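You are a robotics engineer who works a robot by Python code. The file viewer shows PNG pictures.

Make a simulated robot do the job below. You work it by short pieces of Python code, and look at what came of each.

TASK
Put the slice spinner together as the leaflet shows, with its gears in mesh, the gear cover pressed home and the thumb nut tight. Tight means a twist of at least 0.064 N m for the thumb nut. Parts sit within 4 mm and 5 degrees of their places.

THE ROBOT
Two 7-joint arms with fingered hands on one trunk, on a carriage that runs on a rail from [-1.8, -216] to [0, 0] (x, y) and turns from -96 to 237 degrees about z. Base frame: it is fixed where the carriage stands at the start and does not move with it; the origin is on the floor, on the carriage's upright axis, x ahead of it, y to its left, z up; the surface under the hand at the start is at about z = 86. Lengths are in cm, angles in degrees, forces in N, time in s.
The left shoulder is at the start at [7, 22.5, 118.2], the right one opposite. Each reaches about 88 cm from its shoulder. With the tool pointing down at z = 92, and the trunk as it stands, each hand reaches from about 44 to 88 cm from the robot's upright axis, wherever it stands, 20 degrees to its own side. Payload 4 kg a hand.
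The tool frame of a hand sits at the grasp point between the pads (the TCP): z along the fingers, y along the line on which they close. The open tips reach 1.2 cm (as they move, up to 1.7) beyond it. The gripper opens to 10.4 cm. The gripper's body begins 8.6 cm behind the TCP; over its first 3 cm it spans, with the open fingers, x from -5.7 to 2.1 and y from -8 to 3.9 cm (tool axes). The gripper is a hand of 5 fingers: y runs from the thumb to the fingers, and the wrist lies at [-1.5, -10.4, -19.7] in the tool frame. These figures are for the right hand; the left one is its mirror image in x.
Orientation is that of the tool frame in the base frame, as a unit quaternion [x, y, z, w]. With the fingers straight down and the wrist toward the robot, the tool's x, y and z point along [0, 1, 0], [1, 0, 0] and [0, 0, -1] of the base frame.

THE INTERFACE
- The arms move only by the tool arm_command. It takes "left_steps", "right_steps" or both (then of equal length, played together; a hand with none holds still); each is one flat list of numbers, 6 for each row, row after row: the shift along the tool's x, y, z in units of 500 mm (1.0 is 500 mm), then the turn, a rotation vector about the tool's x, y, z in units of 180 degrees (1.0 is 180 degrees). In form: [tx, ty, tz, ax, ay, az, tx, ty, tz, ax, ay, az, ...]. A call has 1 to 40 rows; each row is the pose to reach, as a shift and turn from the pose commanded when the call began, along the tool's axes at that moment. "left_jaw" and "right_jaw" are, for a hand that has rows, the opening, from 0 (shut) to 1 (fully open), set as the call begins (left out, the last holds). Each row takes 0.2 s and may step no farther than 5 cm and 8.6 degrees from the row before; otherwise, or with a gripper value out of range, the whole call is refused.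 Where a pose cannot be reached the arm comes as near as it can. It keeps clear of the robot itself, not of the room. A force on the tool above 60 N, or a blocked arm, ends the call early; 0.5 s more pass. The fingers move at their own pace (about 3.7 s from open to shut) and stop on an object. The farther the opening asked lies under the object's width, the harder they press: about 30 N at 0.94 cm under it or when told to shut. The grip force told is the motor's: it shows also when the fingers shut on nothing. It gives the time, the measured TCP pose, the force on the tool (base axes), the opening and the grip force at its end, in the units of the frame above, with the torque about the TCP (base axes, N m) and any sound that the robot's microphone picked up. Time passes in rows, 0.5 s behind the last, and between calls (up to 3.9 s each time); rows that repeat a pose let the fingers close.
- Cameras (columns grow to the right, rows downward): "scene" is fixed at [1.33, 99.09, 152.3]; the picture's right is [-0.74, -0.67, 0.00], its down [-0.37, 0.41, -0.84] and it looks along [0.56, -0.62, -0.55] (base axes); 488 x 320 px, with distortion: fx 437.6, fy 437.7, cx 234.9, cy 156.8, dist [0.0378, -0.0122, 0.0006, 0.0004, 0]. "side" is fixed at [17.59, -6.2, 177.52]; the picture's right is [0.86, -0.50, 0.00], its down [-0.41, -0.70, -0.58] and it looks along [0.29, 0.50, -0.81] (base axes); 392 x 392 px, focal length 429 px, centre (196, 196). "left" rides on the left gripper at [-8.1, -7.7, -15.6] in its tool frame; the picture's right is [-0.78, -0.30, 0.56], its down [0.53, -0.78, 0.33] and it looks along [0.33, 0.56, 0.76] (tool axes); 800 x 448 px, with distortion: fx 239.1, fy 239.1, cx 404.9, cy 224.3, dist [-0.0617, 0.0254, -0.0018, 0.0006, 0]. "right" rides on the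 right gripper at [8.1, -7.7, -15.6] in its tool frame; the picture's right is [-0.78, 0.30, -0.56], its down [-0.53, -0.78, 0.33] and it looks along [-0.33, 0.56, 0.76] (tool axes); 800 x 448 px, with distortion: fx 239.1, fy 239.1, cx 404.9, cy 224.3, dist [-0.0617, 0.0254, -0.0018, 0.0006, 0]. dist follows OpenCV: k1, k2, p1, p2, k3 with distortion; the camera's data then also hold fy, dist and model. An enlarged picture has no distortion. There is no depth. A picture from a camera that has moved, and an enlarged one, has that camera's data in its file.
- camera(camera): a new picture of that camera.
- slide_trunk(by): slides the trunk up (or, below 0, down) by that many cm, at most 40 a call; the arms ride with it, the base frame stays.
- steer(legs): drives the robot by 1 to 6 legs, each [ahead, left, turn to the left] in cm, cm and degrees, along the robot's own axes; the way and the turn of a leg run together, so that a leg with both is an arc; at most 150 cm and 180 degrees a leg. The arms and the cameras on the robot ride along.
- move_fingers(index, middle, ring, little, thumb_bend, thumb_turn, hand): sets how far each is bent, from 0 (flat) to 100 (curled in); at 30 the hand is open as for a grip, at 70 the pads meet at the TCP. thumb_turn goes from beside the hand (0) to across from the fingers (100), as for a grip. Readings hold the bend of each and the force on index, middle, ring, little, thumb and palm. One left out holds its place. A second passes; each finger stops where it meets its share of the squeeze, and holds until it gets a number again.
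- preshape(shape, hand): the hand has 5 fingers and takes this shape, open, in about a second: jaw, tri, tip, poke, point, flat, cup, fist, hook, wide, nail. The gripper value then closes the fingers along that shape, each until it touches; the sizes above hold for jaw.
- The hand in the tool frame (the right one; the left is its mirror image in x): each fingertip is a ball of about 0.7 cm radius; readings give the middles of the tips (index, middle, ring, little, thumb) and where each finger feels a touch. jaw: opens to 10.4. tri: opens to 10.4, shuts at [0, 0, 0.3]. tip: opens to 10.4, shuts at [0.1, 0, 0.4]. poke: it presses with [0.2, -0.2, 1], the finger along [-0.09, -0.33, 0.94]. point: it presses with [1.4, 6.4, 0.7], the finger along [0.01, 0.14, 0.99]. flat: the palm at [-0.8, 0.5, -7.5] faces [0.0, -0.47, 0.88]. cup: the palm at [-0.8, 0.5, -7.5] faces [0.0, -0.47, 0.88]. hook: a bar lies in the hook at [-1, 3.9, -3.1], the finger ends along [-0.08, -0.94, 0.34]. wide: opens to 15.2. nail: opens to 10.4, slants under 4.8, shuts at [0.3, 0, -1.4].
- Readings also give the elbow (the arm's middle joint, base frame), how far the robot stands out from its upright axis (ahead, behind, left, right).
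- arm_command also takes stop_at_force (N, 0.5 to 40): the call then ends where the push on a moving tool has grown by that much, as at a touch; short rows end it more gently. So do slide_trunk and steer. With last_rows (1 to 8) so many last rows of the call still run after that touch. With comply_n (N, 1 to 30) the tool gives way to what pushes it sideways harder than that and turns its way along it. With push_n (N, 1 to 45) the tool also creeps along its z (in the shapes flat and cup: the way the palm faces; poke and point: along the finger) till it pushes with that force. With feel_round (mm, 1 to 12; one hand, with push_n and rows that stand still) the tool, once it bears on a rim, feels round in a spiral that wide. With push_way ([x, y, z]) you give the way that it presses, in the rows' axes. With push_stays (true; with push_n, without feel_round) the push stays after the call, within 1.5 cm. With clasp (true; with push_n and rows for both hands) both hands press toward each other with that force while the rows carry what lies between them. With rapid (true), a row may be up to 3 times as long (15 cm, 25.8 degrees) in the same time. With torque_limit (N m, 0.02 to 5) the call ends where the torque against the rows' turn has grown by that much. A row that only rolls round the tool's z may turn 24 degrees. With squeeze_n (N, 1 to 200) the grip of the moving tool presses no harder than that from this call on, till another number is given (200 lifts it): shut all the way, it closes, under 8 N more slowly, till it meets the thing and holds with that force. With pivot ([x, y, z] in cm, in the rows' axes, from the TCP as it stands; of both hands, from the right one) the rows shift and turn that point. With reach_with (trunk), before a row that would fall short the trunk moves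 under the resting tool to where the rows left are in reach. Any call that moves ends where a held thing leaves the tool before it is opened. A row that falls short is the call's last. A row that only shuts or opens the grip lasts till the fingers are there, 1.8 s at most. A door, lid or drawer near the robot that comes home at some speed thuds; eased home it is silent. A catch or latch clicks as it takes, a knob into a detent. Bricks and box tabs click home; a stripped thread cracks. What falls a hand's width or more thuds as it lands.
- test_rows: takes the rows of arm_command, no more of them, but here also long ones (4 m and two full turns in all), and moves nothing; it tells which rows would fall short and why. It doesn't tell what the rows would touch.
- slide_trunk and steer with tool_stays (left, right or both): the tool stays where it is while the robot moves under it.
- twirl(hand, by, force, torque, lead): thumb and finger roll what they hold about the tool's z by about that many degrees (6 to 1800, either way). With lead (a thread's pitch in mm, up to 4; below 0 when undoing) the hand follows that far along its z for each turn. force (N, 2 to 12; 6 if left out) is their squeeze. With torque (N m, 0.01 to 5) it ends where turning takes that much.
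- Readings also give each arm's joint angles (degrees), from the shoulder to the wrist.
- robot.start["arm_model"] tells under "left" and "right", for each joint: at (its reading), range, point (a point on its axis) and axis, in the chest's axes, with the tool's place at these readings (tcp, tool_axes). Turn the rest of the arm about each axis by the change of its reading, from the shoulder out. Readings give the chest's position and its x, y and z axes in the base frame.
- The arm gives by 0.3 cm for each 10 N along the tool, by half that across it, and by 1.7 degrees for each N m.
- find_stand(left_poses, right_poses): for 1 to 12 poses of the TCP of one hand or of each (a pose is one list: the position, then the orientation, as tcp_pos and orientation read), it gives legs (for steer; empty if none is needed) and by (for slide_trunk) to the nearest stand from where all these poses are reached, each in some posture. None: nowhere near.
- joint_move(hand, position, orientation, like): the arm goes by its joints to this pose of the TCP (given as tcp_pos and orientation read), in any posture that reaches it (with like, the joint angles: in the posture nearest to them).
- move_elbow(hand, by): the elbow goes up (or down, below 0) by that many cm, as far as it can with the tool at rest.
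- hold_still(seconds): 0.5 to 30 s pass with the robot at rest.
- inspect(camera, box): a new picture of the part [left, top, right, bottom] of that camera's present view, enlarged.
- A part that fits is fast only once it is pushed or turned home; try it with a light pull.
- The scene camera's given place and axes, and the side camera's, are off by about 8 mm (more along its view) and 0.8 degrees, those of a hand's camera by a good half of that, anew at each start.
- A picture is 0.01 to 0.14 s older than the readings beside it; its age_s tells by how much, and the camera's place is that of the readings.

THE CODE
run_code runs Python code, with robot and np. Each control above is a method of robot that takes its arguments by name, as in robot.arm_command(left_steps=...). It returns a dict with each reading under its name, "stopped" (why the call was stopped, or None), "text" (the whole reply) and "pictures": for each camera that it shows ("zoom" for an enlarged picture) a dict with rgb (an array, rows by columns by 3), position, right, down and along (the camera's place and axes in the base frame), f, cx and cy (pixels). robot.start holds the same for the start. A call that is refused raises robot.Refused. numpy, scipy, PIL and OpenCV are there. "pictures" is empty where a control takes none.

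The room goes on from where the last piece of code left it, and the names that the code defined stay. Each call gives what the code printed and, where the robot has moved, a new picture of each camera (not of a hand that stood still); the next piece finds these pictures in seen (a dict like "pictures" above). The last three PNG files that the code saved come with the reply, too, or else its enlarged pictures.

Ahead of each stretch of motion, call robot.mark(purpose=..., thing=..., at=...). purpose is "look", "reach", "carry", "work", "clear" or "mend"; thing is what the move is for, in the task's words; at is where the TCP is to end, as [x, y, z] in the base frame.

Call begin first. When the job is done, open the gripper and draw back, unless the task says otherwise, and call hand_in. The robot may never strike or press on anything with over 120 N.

Request:
begin()

```text
The code runs in /workdir/runs/start0.
time_s: 0.0
left_tcp_pos: [29.82, 39.49, 114.59]
left_orientation: [0.707, 0.707, 0.0, 0.0]
left_ft_force: [-0.6, 0.2, -0.2]
left_moment: [-0.02, 0.0, 0.0]
left_finger_gap: 10.35
left_grip_force: 0.1
left_shape: jaw
left_bend: [30.0, 30.0, 30.0, 30.0, 30.0, 97.0]
left_finger forces: [0.0, 0.0, 0.1, 0.1, 0.0, 0.0]
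left_fingertips: [[-0.61, 5.83, 0.3], [1.13, 5.94, 0.41], [2.79, 6.0, 0.06], [4.25, 5.76, -1.87], [-0.03, -5.9, 0.2]]
left_joint angles: [78.7, 120.2, -43.0, 138.1, 107.1, -75.6, 25.4]
left_elbow: [-8.19, 52.64, 122.83]
right_tcp_pos: [58.69, 5.8, 115.88]
right_orientation: [0.707, 0.707, 0.001, 0.0]
right_ft_force: [0.0, 0.5, -0.5]
right_moment: [-0.01, 0.02, 0.01]
right_finger_gap: 10.38
right_grip_force: 0.1
right_shape: jaw
right_bend: [30.0, 30.0, 30.0, 30.0, 30.0, 97.0]
right_finger forces: [0.1, 0.0, 0.0, 0.0, 0.0, 0.0]
right_fingertips: [[0.56, 5.78, 0.26], [-1.03, 5.88, 0.4], [-2.84, 5.94, -0.01], [-4.29, 5.63, -1.92], [0.01, -5.82, 0.16]]
right_joint angles: [108.8, 8.8, -84.4, 82.6, -108.2, 90.3, -107.1]
right_elbow: [39.22, -25.63, 129.26]
trunk travel left (down, up): [-67.7, 26.3]
robot x, y, heading: [0.16, 0.3, 0.2]
stands out: [66.3, 22.8, 60.2, 238.1]
chest position: [0.07, -0.03, 118.08]
chest axes: [[1.0, 0.0, 0.0], [0.0, 1.0, 0.0], [0.0, 0.0, 1.0]]
at 0 s; pictures: scene, right, left, side
```

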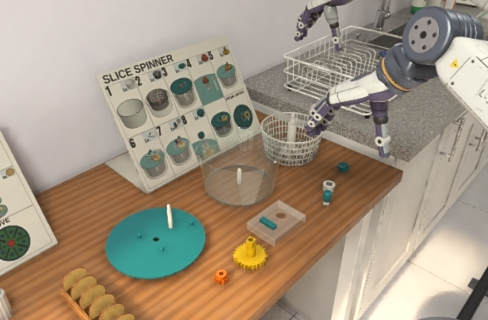

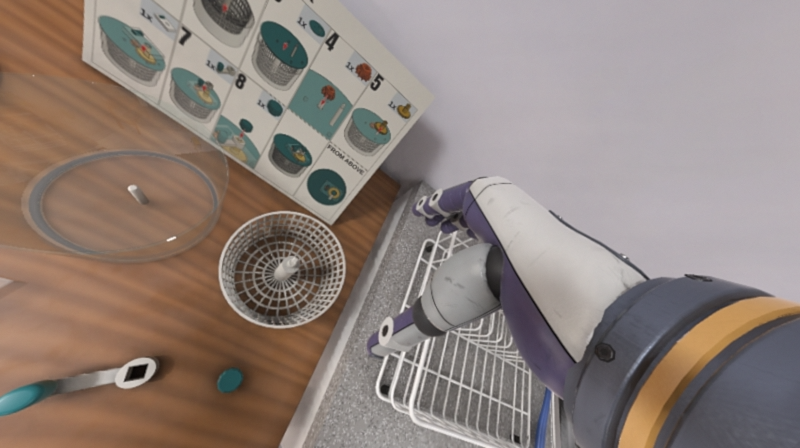

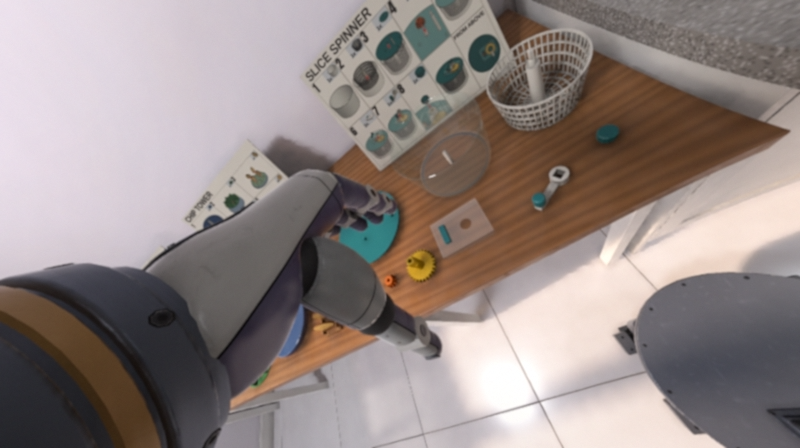

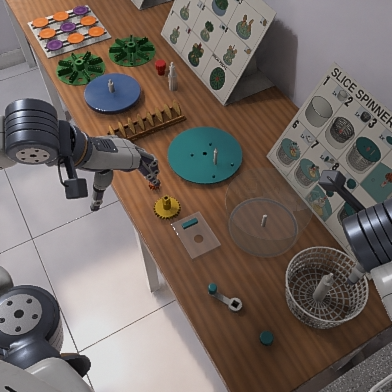

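```python
from PIL import Image
import json
print(robot.start.keys())
print(robot.start['arm_model'])
for k,v in robot.start['pictures'].items():
    print(k,{a:b for a,b in v.items() if a!='rgb'})
def zoom(cam,box,name):
    r=robot.inspect(camera=cam,box=box)
    p=r['pictures']['zoom']
    Image.fromarray(p['rgb']).save(name+'.png')
    return p
z1=zoom('scene',[90,30,270,200],'z1')
print(z1['rgb'].shape,{a:b for a,b in z1.items() if a!='rgb'})
z2=zoom('right',[80,0,270,180],'z2')
z3=zoom('right',[240,0,440,230],'z3')
```

```text
dict_keys(['stopped', 'text', 'time_s', 'left_tcp_pos', 'left_orientation', 'left_ft_force', 'left_moment', 'left_finger_gap', 'left_grip_force', 'left_shape', 'left_bend', 'left_finger forces', 'left_fingertips', 'left_joint angles', 'left_elbow', 'right_tcp_pos', 'right_orientation', 'right_ft_force', 'right_moment', 'right_finger_gap', 'right_grip_force', 'right_shape', 'right_bend', 'right_finger forces', 'right_fingertips', 'right_joint angles', 'right_elbow', 'trunk travel left (down, up)', 'robot x, y, heading', 'stands out', 'chest position', 'chest axes', 'pictures', 'arm_model'])
{'left': {'at': [78.68, 120.17, -42.98, 138.12, 107.11, -75.61, 25.36], 'range': [[-66.0, 170.0], [-23.0, 147.0], [-147.0, 147.0], [2.0, 144.0], [-164.0, 164.0], [-115.0, 115.0], [-172.0, 172.0]], 'point': [[7.0, 15.5, 0.0], [7.0, 22.5, 0.0], [1.97, 31.32, 1.01], [-8.31, 52.58, 4.56], [0.79, 49.99, 8.95], [19.26, 40.97, 16.09], [22.57, 40.97, 11.7]], 'axis': [[0.0, -1.0, 0.0], [0.1962, 0.0, 0.9806], [0.4928, -0.8645, -0.0986], [0.4864, 0.3677, -0.7926], [-0.8486, 0.415, -0.3282], [-0.3421, -0.9036, -0.2579], [-0.6018, -0.0002, 0.7987]], 'slides': [False, False, False, False, False, False, False], 'tcp': [29.7, 39.47, -3.64], 'tool_axes': [[0.0, 1.0, 0.0002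], [1.0, 0.0, 0.0], [0.0, 0.0002, -1.0]]}, 'right': {'at': [108.77, 8.75, -84.36, 82.63, -108.18, 90.35, -107.06], 'range': [[-66.0, 170.0], [-23.0, 147.0], [-147.0, 147.0], [2.0, 144.0], [-164.0, 164.0], [-115.0, 115.0], [-172.0, 172.0]], 'point': [[7.0, -15.5, 0.0], [7.0, -22.5, 0.0], [16.54, -24.05, 3.24], [39.04, -25.71, 11.09], [43.23, -16.47, 13.55], [48.26, 4.33, 17.49], [51.56, 4.33, 13.1]], 'axis': [[0.0, -1.0, 0.0], [0.3217, 0.0, -0.9468], [0.9358, -0.1522, 0.318], [-0.3343, -0.0971, 0.9374], [0.2309, 0.9559, 0.1814], [-0.7638, 0.2936, -0.5749], [0.6014, 0.0, -0.799]], 'slides': [False, False, False, False, False, False, False], 'tcp': [58.69, 5.83, -2.24], 'tool_axes': [[0.0001, 1.0, 0.0001], [1.0, -0.0001, -0.0006], [-0.0006, 0.0001, -1.0]]}}
scene {'position': array([  1.33,  99.09, 152.3 ]), 'right': array([-0.7428, -0.6696,  0.    ]), 'down': array([-0.3682,  0.4084, -0.8352]), 'along': array([ 0.5592, -0.6204, -0.5499]), 'f': 437.6, 'cx': 234.9, 'cy': 156.8, 'fy': 437.7, 'dist': array([ 0.0378, -0.0122,  0.0006,  0.0004,  0.    ]), 'model': 'radial', 'age_s': 0.084}
right {'position': array([ 51.  ,  13.93, 131.39]), 'right': array([ 0.2982, -0.7761,  0.5556]), 'down': array([-0.7773, -0.5353, -0.3306]), 'along': array([ 0.554 , -0.3333, -0.7629]), 'f': 239.1, 'cx': 404.9, 'cy': 224.3, 'fy': 239.1, 'dist': array([-0.0617,  0.0254, -0.0018,  0.0006,  0.    ]), 'model': 'radial', 'age_s': 0.027}
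left {'position': array([ 22.06,  31.17, 130.06]), 'right': array([-0.2959, -0.7762, -0.5568]), 'down': array([-0.7766,  0.5348, -0.3328]), 'along': array([ 0.556 ,  0.334 , -0.7611]), 'f': 239.1, 'cx': 404.9, 'cy': 224.3, 'fy': 239.1, 'dist': array([-0.0617,  0.0254, -0.0018,  0.0006,  0.    ]), 'model': 'radial', 'age_s': 0.041}
side {'position': array([ 17.59,  -6.2 , 177.52]), 'right': array([ 0.8642, -0.5031,  0.    ]), 'down': array([-0.4099, -0.7041, -0.5798]), 'along': array([ 0.2917,  0.5011, -0.8147]), 'f': 429.4, 'cx': 196.0, 'cy': 196.0, 'age_s': 0.125}
(321, 488, 3) {'position': array([  1.33,  99.09, 152.3 ]), 'right': array([-0.7428, -0.6696,  0.    ]), 'down': array([-0.3682,  0.4084, -0.8352]), 'along': array([ 0.5592, -0.6204, -0.5499]), 'f': 828.7, 'cx': 347.4, 'cy': 239.2, 'age_s': 0.084}
at 0 s; pictures: z1.png, z2.png, z3.png
```

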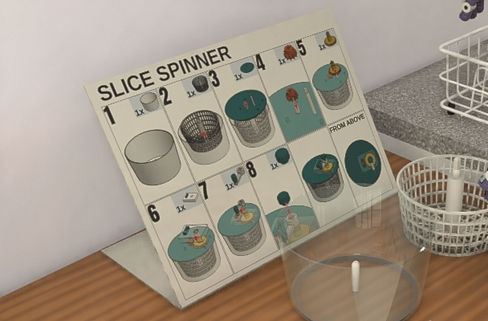

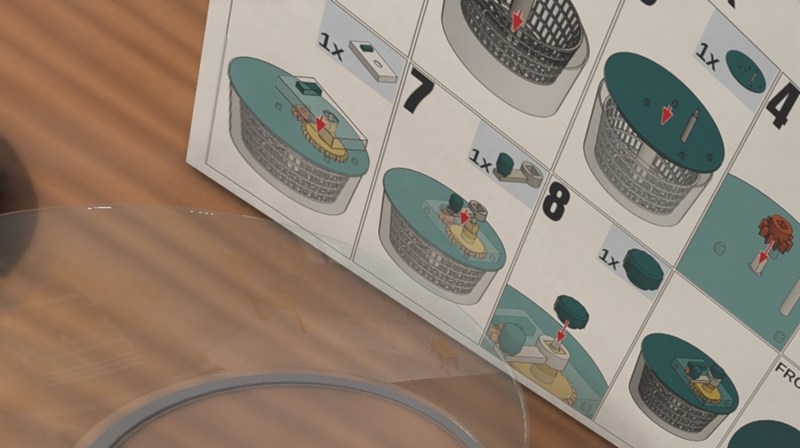

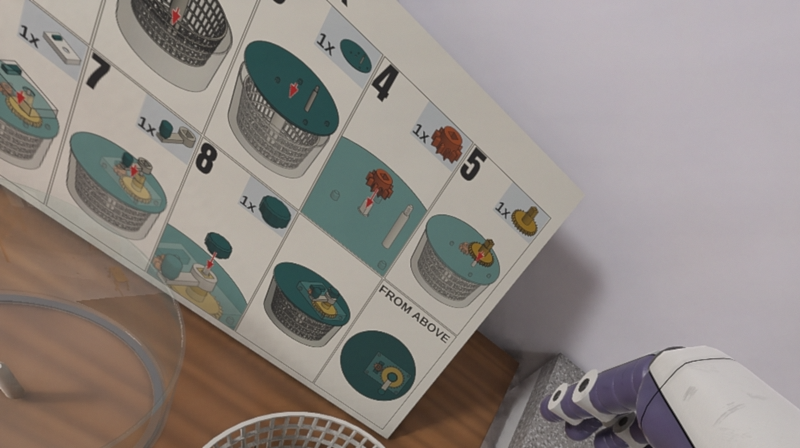

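```python
z=zoom('right',[90,5,180,90],'z1')
z=zoom('right',[165,40,260,125],'z2')
z=zoom('right',[200,100,320,180],'z3')
```

```text
at 0 s; pictures: z1.png, z2.png, z3.png
```

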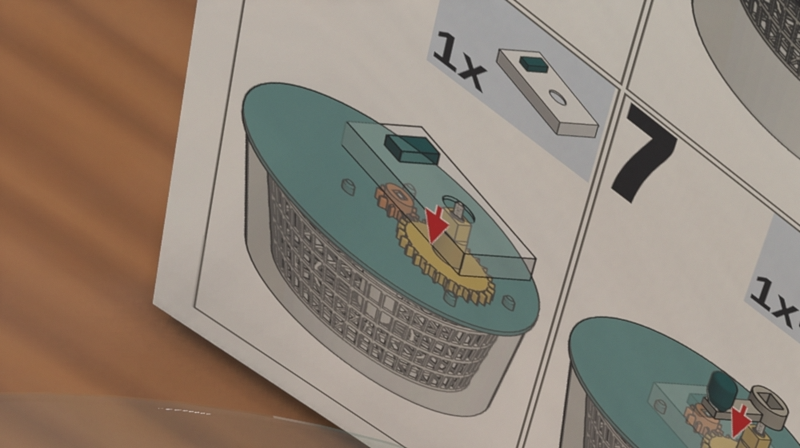

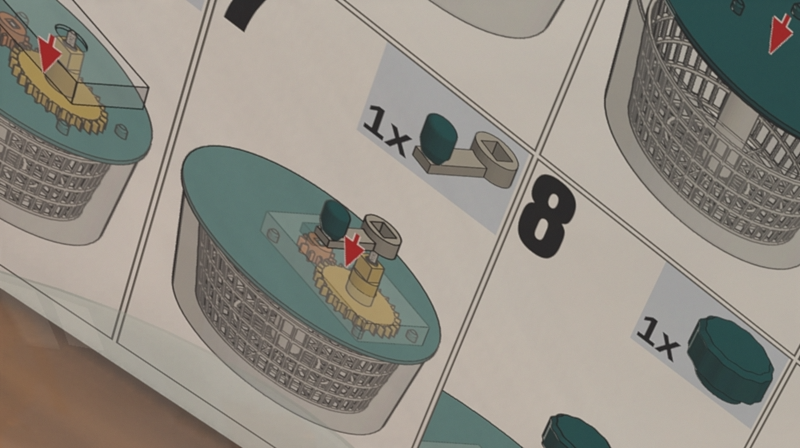

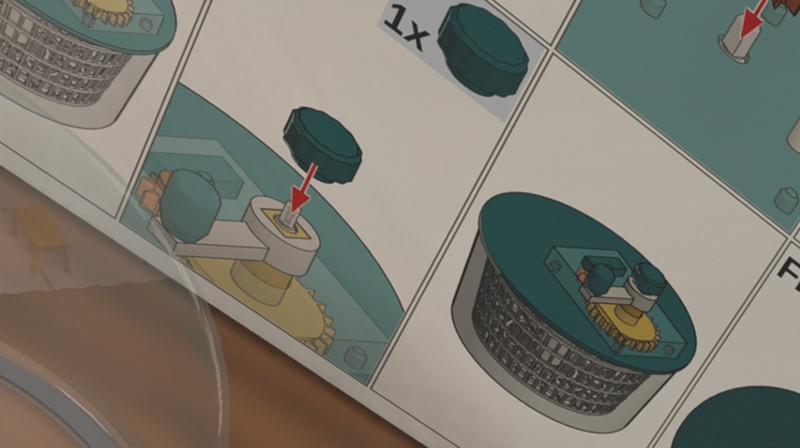

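```python
z=zoom('right',[245,15,335,90],'z1')
z=zoom('right',[290,60,420,155],'z2')
z=zoom('right',[280,140,380,215],'z3')
```

```text
at 0 s; pictures: z1.png, z2.png, z3.png
```

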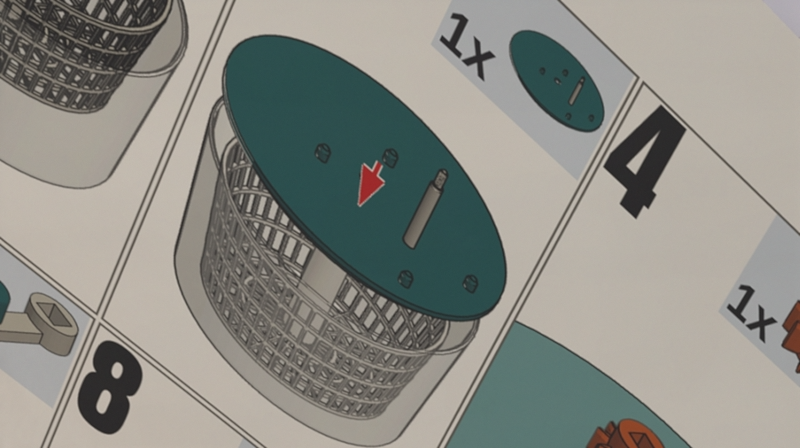

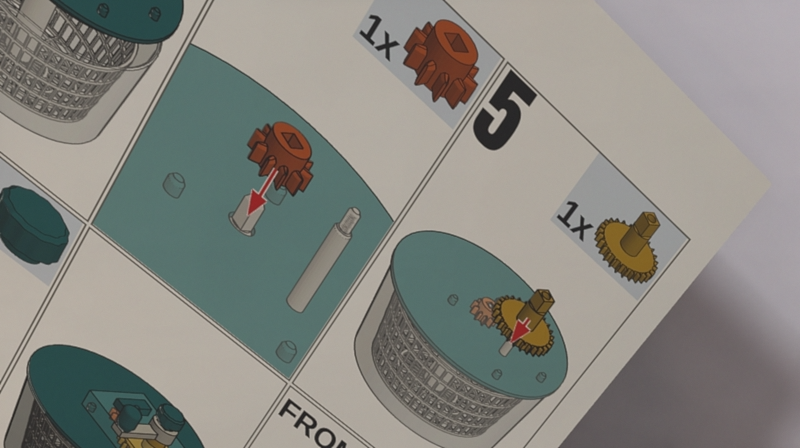

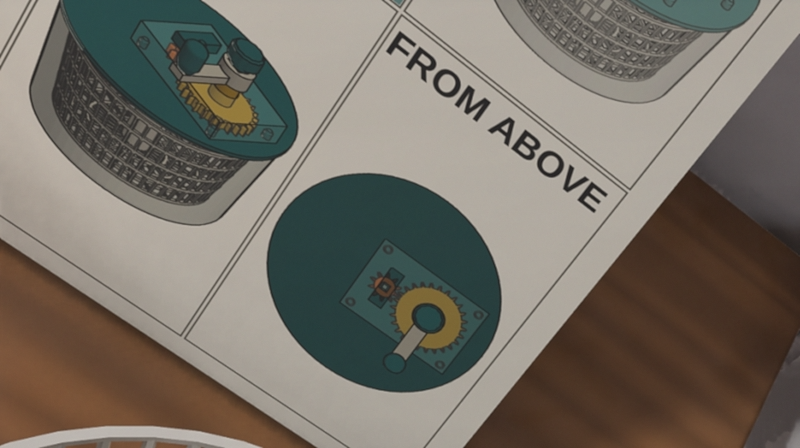

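```python
zs1=zoom('scene',[95,195,215,285],'z1')
zs2=zoom('scene',[205,195,315,290],'z2')
zs3=zoom('scene',[290,150,370,215],'z3')
```

```text
at 0 s; pictures: z1.png, z2.png, z3.png
```

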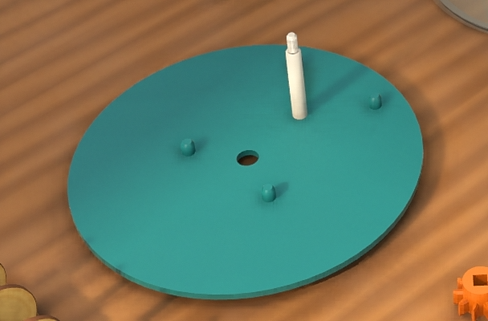

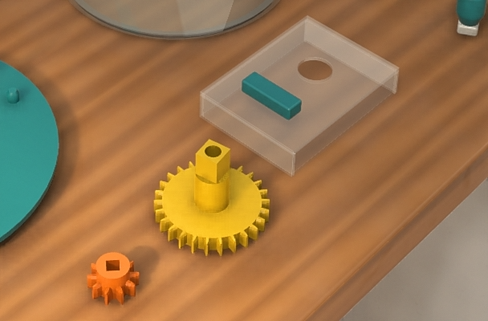

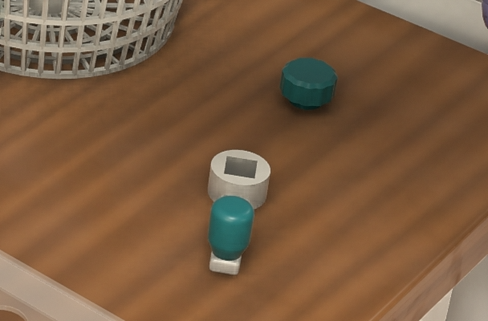

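```python
zd1=zoom('side',[160,115,250,195],'z1')
zd2=zoom('side',[140,170,230,265],'z2')
zd3=zoom('side',[195,270,285,355],'z3')
```

```text
at 0 s; pictures: z1.png, z2.png, z3.png
```

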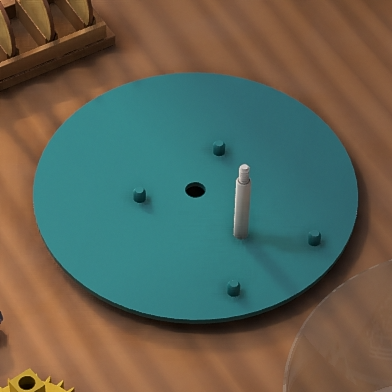

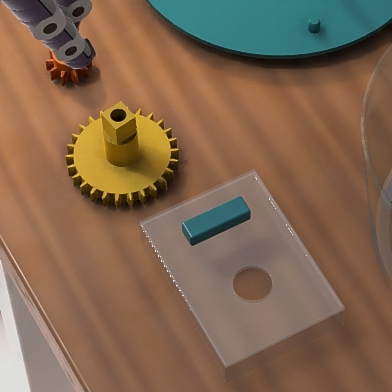

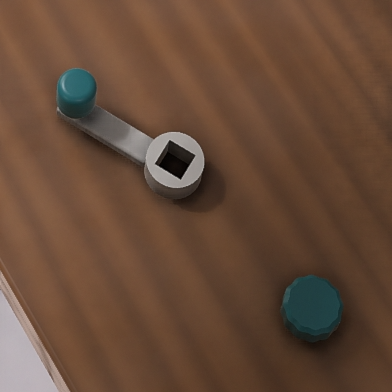

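```python
zd4=zoom('side',[215,165,325,275],'z1')
zd5=zoom('side',[278,238,378,338],'z2')
zs4=zoom('scene',[190,100,335,215],'z3')
```

```text
at 0 s; pictures: z1.png, z2.png, z3.png
```

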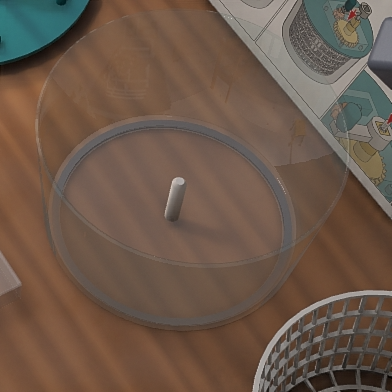

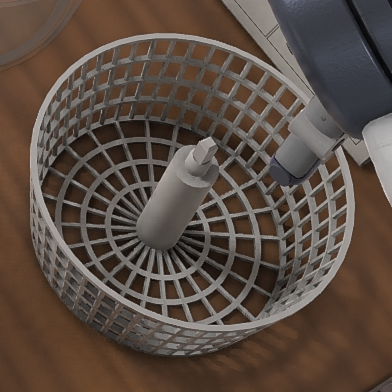

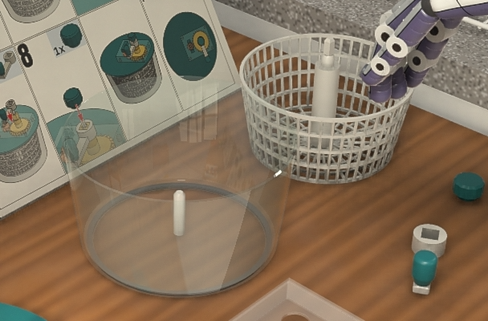

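```python
zr1=zoom('right',[210,205,355,335],'z1')
zr2=zoom('right',[0,60,240,280],'z2')
zr3=zoom('right',[0,335,260,430],'z3')
```

```text
at 0 s; pictures: z1.png, z2.png, z3.png
```

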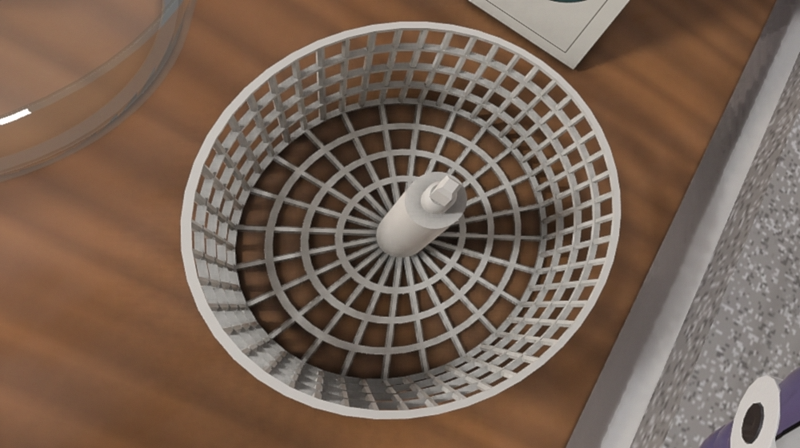

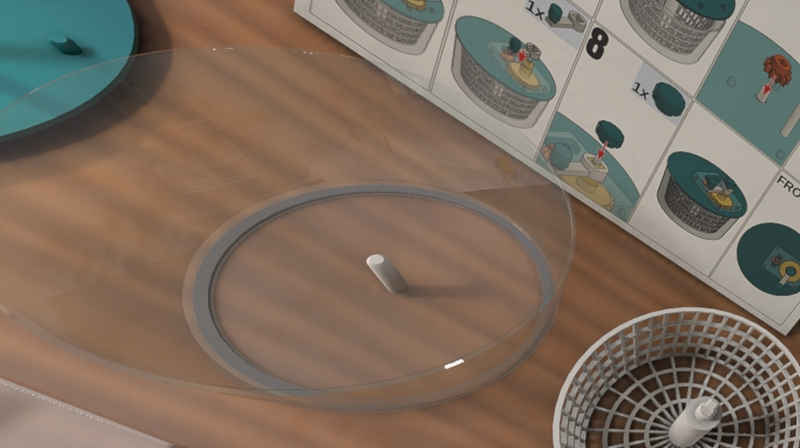

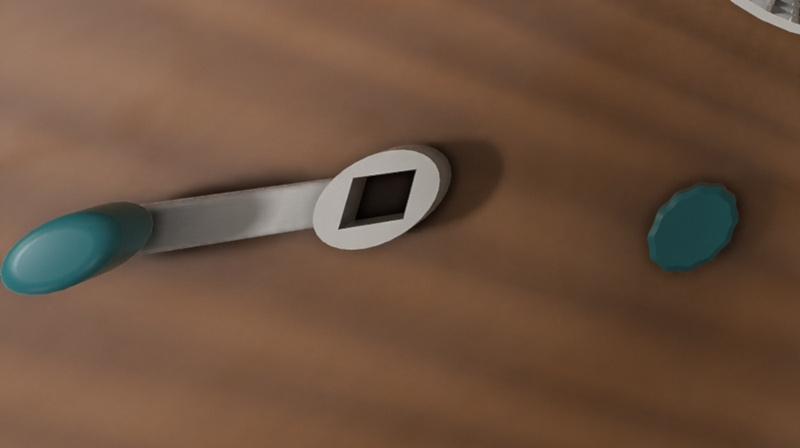

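```python
import cv2
from scipy.spatial.transform import Rotation as Rot, Slerp
from scipy.optimize import least_squares
np.set_printoptions(precision=2,suppress=True,linewidth=150)
def camR(p): return np.array([p['right'],p['down'],p['along']],float).T
def ray(p,uv):
    u,v=uv
    if 'dist' in p and p['dist'] is not None:
        K=np.array([[p['f'],0,p['cx']],[0,p.get('fy',p['f']),p['cy']],[0,0,1]])
        x,y=cv2.undistortPointsIter(np.array([[[u,v]]],float),K,np.array(p['dist'],float),None,None,(3,100,1e-9))[0,0]
    else:
        x,y=(u-p['cx'])/p['f'],(v-p['cy'])/p['f']
    d=camR(p)@np.array([x,y,1.]); return np.array(p['position'],float),d/np.linalg.norm(d)
def proj(p,X):
    X=np.atleast_2d(X); c=(X-np.array(p['position']))@camR(p)
    x,y=c[:,0]/c[:,2],c[:,1]/c[:,2]
    if 'dist' in p and p['dist'] is not None:
        k1,k2,p1,p2,k3=p['dist']; r2=x*x+y*y; s=1+k1*r2+k2*r2**2+k3*r2**3
        x,y=x*s+2*p1*x*y+p2*(r2+2*x*x),y*s+p1*(r2+2*y*y)+2*p2*x*y
    return np.stack([p['f']*x+p['cx'],p.get('fy',p['f'])*y+p['cy']],1)
def onz(p,uv,z):
    o,d=ray(p,uv); return o+d*(z-o[2])/d[2]
def tri(*obs):
    A=np.zeros((3,3));b=np.zeros(3);rs=[ray(p,uv) for p,uv in obs]
    for o,d in rs:
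        M=np.eye(3)-np.outer(d,d);A+=M;b+=M@o
    X=np.linalg.solve(A,b)
    return X,[round(float(np.linalg.norm(np.cross(X-o,d))),2) for o,d in rs]
zl1=zoom('left',[370,190,505,295],'z1')
zl2=zoom('left',[515,115,635,220],'z2')
zl3=zoom('left',[385,20,605,205],'z3')
```

```text
at 0 s; pictures: z1.png, z2.png, z3.png
```

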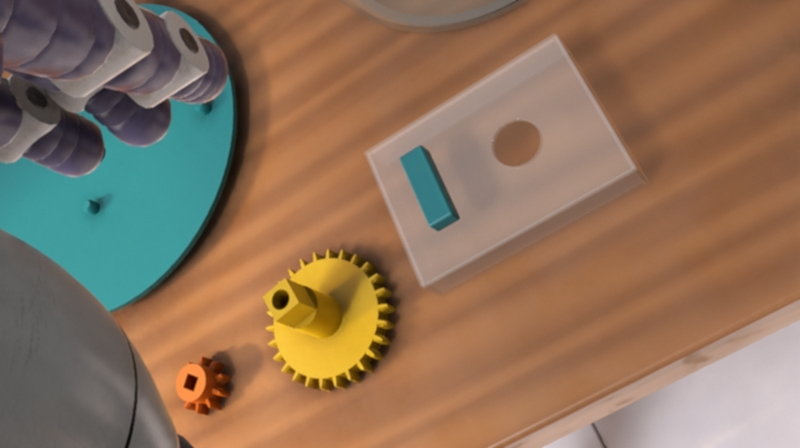

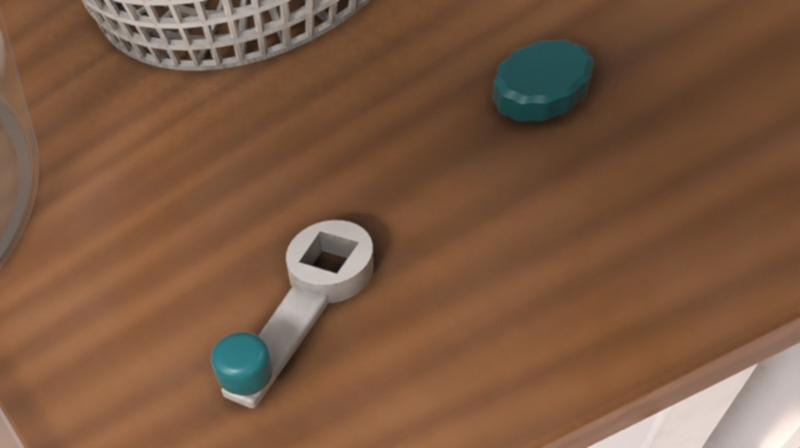

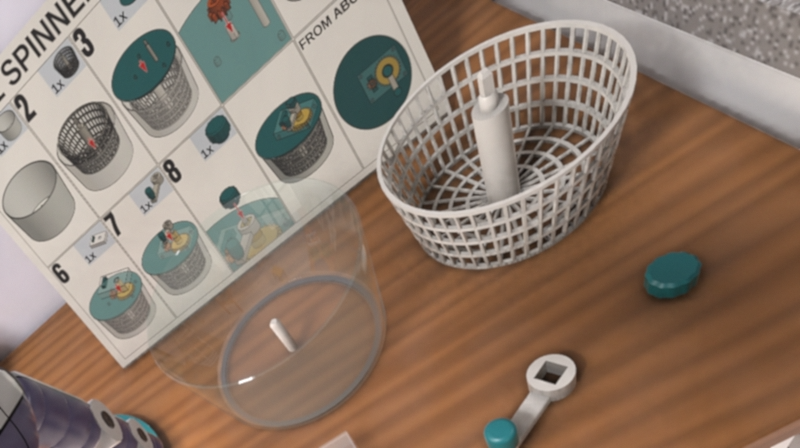

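```python
pts={
'gear_top':[(zs2,(213,151)),(zd2,(118,115.5)),(zl1,(280.5,299.5))],
'pin_top':[(zs2,(112.5,265.5)),(zl1,(190,382))],
'cover_hole':[(zs2,(315,69.5)),(zd2,(252.5,283)),(zl1,(516.5,143))],
'crank_hub':[(zs3,(240.5,167)),(zd3,(175,160)),(zl2,(329,252)),(zr3,(377,199.5))],
'nut_top':[(zs3,(309,74.5)),(zd3,(312,305)),(zl2,(545,68)),(zr3,(689,229))],
'bowlpin_top':[(zs4,(179,192)),(zd4,(179,181)),(zl3,(274,321.5)),(zr2,(375,259))],
'basket_top':[(zs4,(329,40)),(zd5,(209,143)),(zl3,(485,72)),(zr1,(450,184))],
'lid_hole':[(zs1,(247,157.5)),(zd1,(195,189.5))],
'post_top':[(zs1,(292,35)),(zd1,(244.5,168))],
'post_base':[(zs1,(299,115)),(zd1,(240,233.5))],
'covA':[(zs2,(200.5,93)),(zd2,(254,171)),(zl1,(366,153))],
'covB':[(zs2,(295,153.5)),(zd2,(139,223)),(zl1,(422,286))],
'covC':[(zs2,(399,67)),(zd2,(225,368)),(zl1,(638,167))],
'covD':[(zs2,(307,15)),(zd2,(345,309)),(zl1,(556,35))],
}
for k,v in pts.items(): print(k,*tri(*v))
```

```text
gear_top [41.83 49.95 91.26] [0.49, 0.07, 0.48]
pin_top [42.29 58.04 87.9 ] [0.46, 0.46]
cover_hole [43.74 37.42 88.41] [0.59, 0.12, 0.53]
crank_hub [42.65 19.68 87.75] [0.8, 0.12, 0.53, 0.5]
nut_top [44.29 10.37 87.94] [0.86, 0.1, 0.68, 0.53]
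bowlpin_top [59.93 33.37 91.39] [0.74, 0.18, 0.36, 0.52]
basket_top [59.78 12.2  98.19] [0.85, 0.06, 0.46, 0.46]
lid_hole [58.9  60.24 87.51] [0.27, 0.27]
post_top [59.46 55.64 93.66] [0.29, 0.29]
post_base [59.47 55.75 87.45] [0.29, 0.29]
covA [47.77 44.11 88.37] [0.54, 0.06, 0.51]
covB [40.06 44.36 88.27] [0.61, 0.11, 0.57]
covC [39.75 33.54 88.35] [0.52, 0.11, 0.54]
covD [47.43 33.35 88.47] [0.53, 0.05, 0.49]
at 0 s; pictures: none, as the robot has not moved
```

```python
from PIL import ImageDraw
def pose(r,h): return np.array(r[h+'_tcp_pos'],float),Rot.from_quat(r[h+'_orientation']).as_matrix()
def show(p,name,pts=None,curves=None,scale=2,crop=None,gain=1.0):
    im=p['rgb']
    if gain!=1.0: im=np.clip(im.astype(float)*gain,0,255).astype(np.uint8)
    x0,y0=0,0
    if crop is not None:
        x0,y0,x1,y1=[int(c) for c in crop]; x0=max(x0,0);y0=max(y0,0); im=im[y0:y1,x0:x1]
    im=cv2.resize(im,None,fx=scale,fy=scale,interpolation=cv2.INTER_CUBIC)
    I=Image.fromarray(im);d=ImageDraw.Draw(I)
    T=lambda q:((q[0]-x0+0.5)*scale-0.5,(q[1]-y0+0.5)*scale-0.5)
    for q in (pts if pts is not None else []):
        u,v=T(q); d.line([u-4,v,u+4,v],fill=(255,0,0)); d.line([u,v-4,u,v+4],fill=(255,0,0))
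    for c in (curves or []):
        for q in c:
            u,v=T(q); d.point((round(u),round(v)),fill=(0,255,0))
    if name: I.save(name+'.png')
    return I
def sphere_outline(p,X,r,n=60):
    o=np.array(p['position']);d=X-o;d/=np.linalg.norm(d);a=np.cross(d,[0.1,0.2,1]);a/=np.linalg.norm(a);b=np.cross(d,a)
    t=np.linspace(0,2*np.pi,n,endpoint=False)[:,None]
    return proj(p,X+r*(np.cos(t)*a+np.sin(t)*b))
def zoomat(cam,uv,name=None,k=6):
    W,H={'left':(800,448),'right':(800,448),'scene':(488,320),'side':(392,392)}[cam]
    w,h=W/k/2,H/k/2
    u=min(max(uv[0],w),W-w);v=min(max(uv[1],h),H-h)
    r=robot.inspect(camera=cam,box=[int(round(u-w)),int(round(v-h)),int(round(u+w)),int(round(v+h))])
    p=r['pictures']['zoom'];p['cam']=cam
    if name: Image.fromarray(p['rgb']).save(name+'.png')
    global lastinsp; lastinsp=r
    return p
S=robot.start
tipz={}
for h in ['left','right']:
    t,R=pose(S,h);tips=np.array(S[h+'_fingertips'])@R.T+t
    P=S['pictures'][h];ims=[]
    for i in [0,4]:
        z=zoomat(h,proj(P,tips[i])[0]);tipz[h,i]=z
        c=proj(z,tips[i])[0]
        ims.append(show(z,None,pts=proj(z,tips),curves=[sphere_outline(z,X,0.7) for X in tips],scale=2,crop=[c[0]-150,c[1]-150,c[0]+150,c[1]+150]))
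    I=Image.new('RGB',(1200,600));I.paste(ims[0],(0,0));I.paste(ims[1],(600,0));I.save(h+'.png')
print(lastinsp['text']);print(lastinsp.keys())
```

```text
5.70 times; it has an f, cx and cy of its own
dict_keys(['stopped', 'text', '5.70 times; it has an f, cx and cy of its own', 'pictures'])
at 0 s; pictures: left.png, right.png
```

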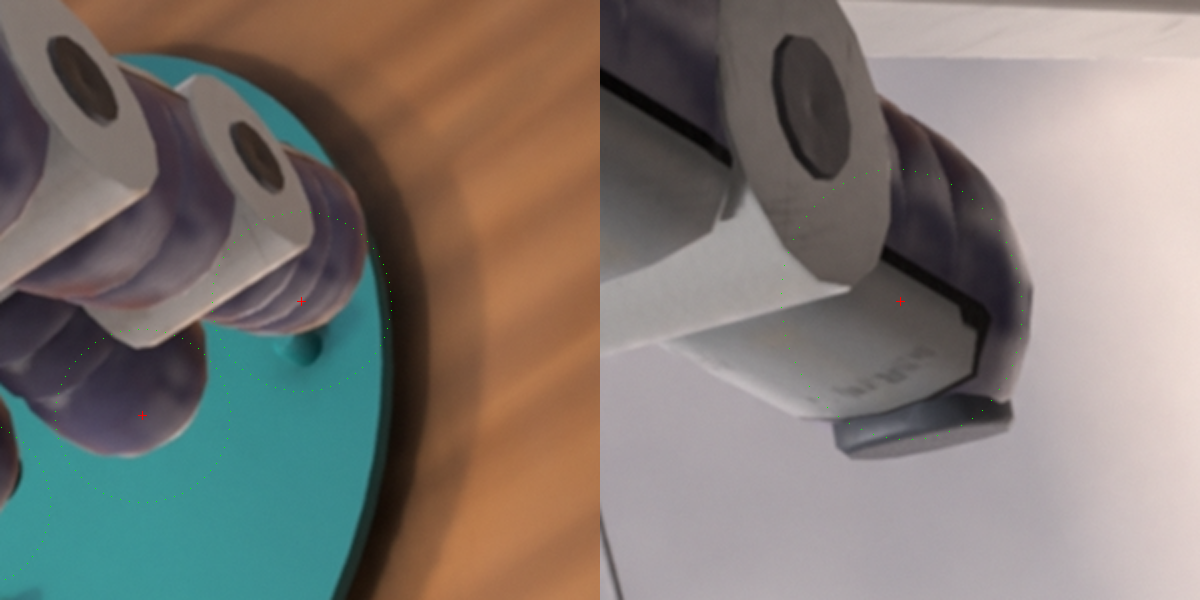

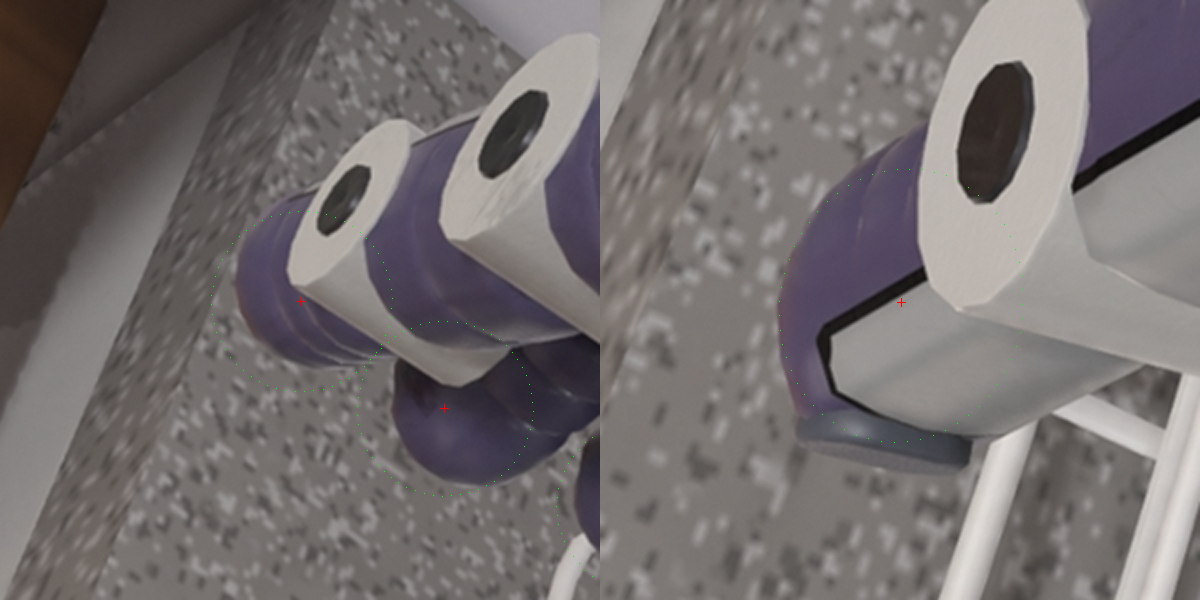

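```python
for z in [zs1,zs2,zs3,zs4]: z['cam']='scene'
for z in [zd1,zd2,zd3,zd4,zd5]: z['cam']='side'
for z in [zl1,zl2,zl3]: z['cam']='left'
for z in [zr1,zr2,zr3]: z['cam']='right'
for k,v in S['pictures'].items(): v['cam']=k
CAMS=['scene','side','left','right']
CAL={c:np.zeros(6) for c in CAMS}   # shift (cm) and turn (rad) in the camera's own axes
STOP={}
def skey(p): return (p['cam'],)+tuple(np.round(p['position'],2))
def cor(p,cal=None,stop=None):
    cal=cal or CAL; stop=STOP if stop is None else stop
    e=cal[p['cam']];R=camR(p);q=dict(p)
    pos=np.array(p['position'])+R@e[:3];R2=R@Rot.from_rotvec(e[3:]).as_matrix()
    s=stop.get(skey(p))
    if s is not None:
        pos=pos+s[:3];R2=Rot.from_rotvec(s[3:]).as_matrix()@R2
    q['position']=pos;q['right'],q['down'],q['along']=R2.T
    return q
KNOWN=[]  # (picture, uv, X, sigma cm)
def BA(pts,verbose=True,sp=0.05,sr=0.08):
    global CAL,STOP
    names=list(pts);X0=np.array([tri(*[(cor(p),uv) for p,uv in pts[k]])[0] for k in names])
    keys=sorted({skey(p) for k in names for p,uv in pts[k] if p['cam'] in('left','right')})
    pics={id(p):p for k in names for p,uv in pts[k]}
    def unpack(x):
        cal={c:x[6*i:6*i+6] for i,c in enumerate(CAMS)}
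        st={k:x[24+6*i:30+6*i] for i,k in enumerate(keys)}
        return cal,st,x[24+6*len(keys):].reshape(-1,3)
    def res(x):
        cal,st,X=unpack(x);out=[]
        for c in CAMS:
            s=1 if c in('scene','side') else 0.55
            out+=list(cal[c][:3]/(np.array([0.45,0.45,0.8])*s))+list(cal[c][3:]/np.radians(0.5*s))
        for k in keys: out+=list(st[k][:3]/sp)+list(st[k][3:]/np.radians(sr))
        cp={i:cor(p,cal,st) for i,p in pics.items()}
        for k,Xi in zip(names,X):
            for p,uv in pts[k]: out+=list((proj(cp[id(p)],Xi)[0]-uv)/0.8)
        for p,uv,Xk,sg in KNOWN:
            o,d=ray(cor(p,cal,{}),uv);out+=list(np.cross(Xk-o,d)/sg)
        return np.array(out)
    x0=np.concatenate([CAL[c] for c in CAMS]+[STOP.get(k,np.zeros(6)) for k in keys]+[X0.ravel()])
    s=least_squares(res,x0,loss='soft_l1',f_scale=2.0,x_scale='jac')
    CAL,STOP,X=unpack(s.x)
    C=np.sqrt(np.diag(np.linalg.inv(s.jac.T@s.jac)));sc,_,sX=unpack(C)
    if verbose:
        for c in CAMS: print(c,CAL[c][:3],np.degrees(CAL[c][3:]),'+-',sc[c][:3],np.degrees(sc[c][3:]))
        for k,Xi,si in zip(names,X,sX): print(k,Xi,si,[round(float(np.linalg.norm(proj(cor(p),Xi)[0]-uv)),1) for p,uv in pts[k]])
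    return dict(zip(names,X))
pts['peg1']=[(zs1,(376,98)),(zd1,(315,235.5)),(zr2,(57,38))]
pts['peg2']=[(zs1,(268.5,187)),(zd1,(139,190.5)),(zl1,(90.5,204))]
pts['peg3']=[(zs1,(187.5,141.5)),(zd1,(219.5,144.5))]
pts['gearsq1']=[(zs2,(230.5,150)),(zd2,(116.5,131.5)),(zl1,(297.5,303))]
del pts['gearsq1']
XP=BA(pts)
```

```text
scene [-0.27 -0.11  0.04] [ 0.39 -0.25  0.15] +- [0.36 0.37 0.56] [0.24 0.2  0.24]
side [ 0.58 -0.01  0.06] [ 0.16 -0.13  0.22] +- [0.41 0.31 0.45] [0.21 0.25 0.21]
left [ 0.2   0.1  -0.16] [ 0.05 -0.37  0.35] +- [0.21 0.21 0.28] [0.21 0.23 0.2 ]
right [-0.08 -0.07 -0.46] [-0.16  0.39 -0.48] +- [0.21 0.2  0.33] [0.22 0.3  0.22]
gear_top [42.23 50.06 91.57] [0.27 0.28 0.42] [0.1, 0.4, 0.4]
pin_top [42.64 58.21 88.38] [0.29 0.32 0.44] [0.2, 0.2]
cover_hole [44.12 37.51 88.7 ] [0.27 0.25 0.44] [0.2, 0.7, 0.4]
crank_hub [42.81 19.7  88.2 ] [0.27 0.25 0.46] [0.3, 0.7, 0.7, 0.9]
nut_top [44.42 10.43 88.43] [0.28 0.27 0.47] [1.2, 0.8, 1.8, 1.5]
bowlpin_top [60.12 33.35 91.64] [0.33 0.25 0.45] [1.0, 1.4, 0.6, 1.5]
basket_top [59.99 12.19 98.4 ] [0.33 0.26 0.42] [0.7, 0.2, 0.8, 0.5]
lid_hole [59.52 60.29 87.97] [0.35 0.34 0.48] [0.3, 0.3]
post_top [60.09 55.67 94.09] [0.34 0.31 0.43] [0.1, 0.1]
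post_base [60.09 55.8  87.92] [0.35 0.32 0.47] [0.4, 0.4]
covA [48.19 44.22 88.66] [0.29 0.27 0.45] [0.2, 0.6, 0.4]
covB [40.46 44.47 88.61] [0.27 0.27 0.44] [1.6, 0.3, 0.9]
covC [40.1  33.62 88.68] [0.27 0.25 0.44] [1.3, 0.6, 0.6]
covD [47.83 33.45 88.7 ] [0.29 0.25 0.45] [1.6, 0.7, 1.2]
peg1 [64.25 54.37 86.56] [0.41 0.53 0.7 ] [101.3, 7.5, 0.8]
peg2 [56.11 61.43 88.67] [0.33 0.34 0.47] [0.4, 0.5, 0.7]
peg3 [62.5  62.22 88.71] [0.37 0.35 0.48] [0.4, 0.5]
at 0 s; pictures: none, as the robot has not moved
```

```python
pts['peg1']=[(zd1,(315,235.5)),(zr2,(57,38))]
pts['peg4']=[(zs1,(376,98)),(zd1,(234,284.5))]
XP=BA(pts,verbose=False)
def montage(ims,name,cols=2):
    w=max(i.size[0] for i in ims);h=max(i.size[1] for i in ims);rows=(len(ims)+cols-1)//cols
    I=Image.new('RGB',(w*cols,h*rows))
    for k,i in enumerate(ims): I.paste(i,(w*(k%cols),h*(k//cols)))
    I.save(name+'.png')
fz={}
for h in ['left','right']:
    t,R=pose(S,h);tips=np.array(S[h+'_fingertips'])@R.T+t
    ims=[]
    for cam in ['scene','side']:
      for i in [1,4]:
        z=zoomat(cam,proj(S['pictures'][cam],tips[i])[0]);fz[h,cam,i]=z;q=cor(z)
        c=proj(q,tips[i])[0]
        ims.append(show(q,None,pts=proj(q,tips),curves=[sphere_outline(q,X,0.7,150) for X in tips],scale=3,crop=[c[0]-90,c[1]-80,c[0]+90,c[1]+80]))
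    montage(ims,h)
```

```text
Traceback (most recent call last):
  File "code12", line 17, in <module>
    ims.append(show(q,None,pts=proj(q,tips),curves=[sphere_outline(q,X,0.7,150) for X in tips],scale=3,crop=[c[0]-90,c[1]-80,c[0]+90,c[1]+80]))
               ~~~~^^^^^^^^^^^^^^^^^^^^^^^^^^^^^^^^^^^^^^^^^^^^^^^^^^^^^^^^^^^^^^^^^^^^^^^^^^^^^^^^^^^^^^^^^^^^^^^^^^^^^^^^^^^^^^^^^^^^^^^^^^^
  File "code10", line 9, in show
    im=cv2.resize(im,None,fx=scale,fy=scale,interpolation=cv2.INTER_CUBIC)
cv2.error: OpenCV(4.12.0) /io/opencv/modules/imgproc/src/resize.cpp:4208: error: (-215:Assertion failed) !ssize.empty() in function 'resize'
at 0 s; pictures: left.png
```

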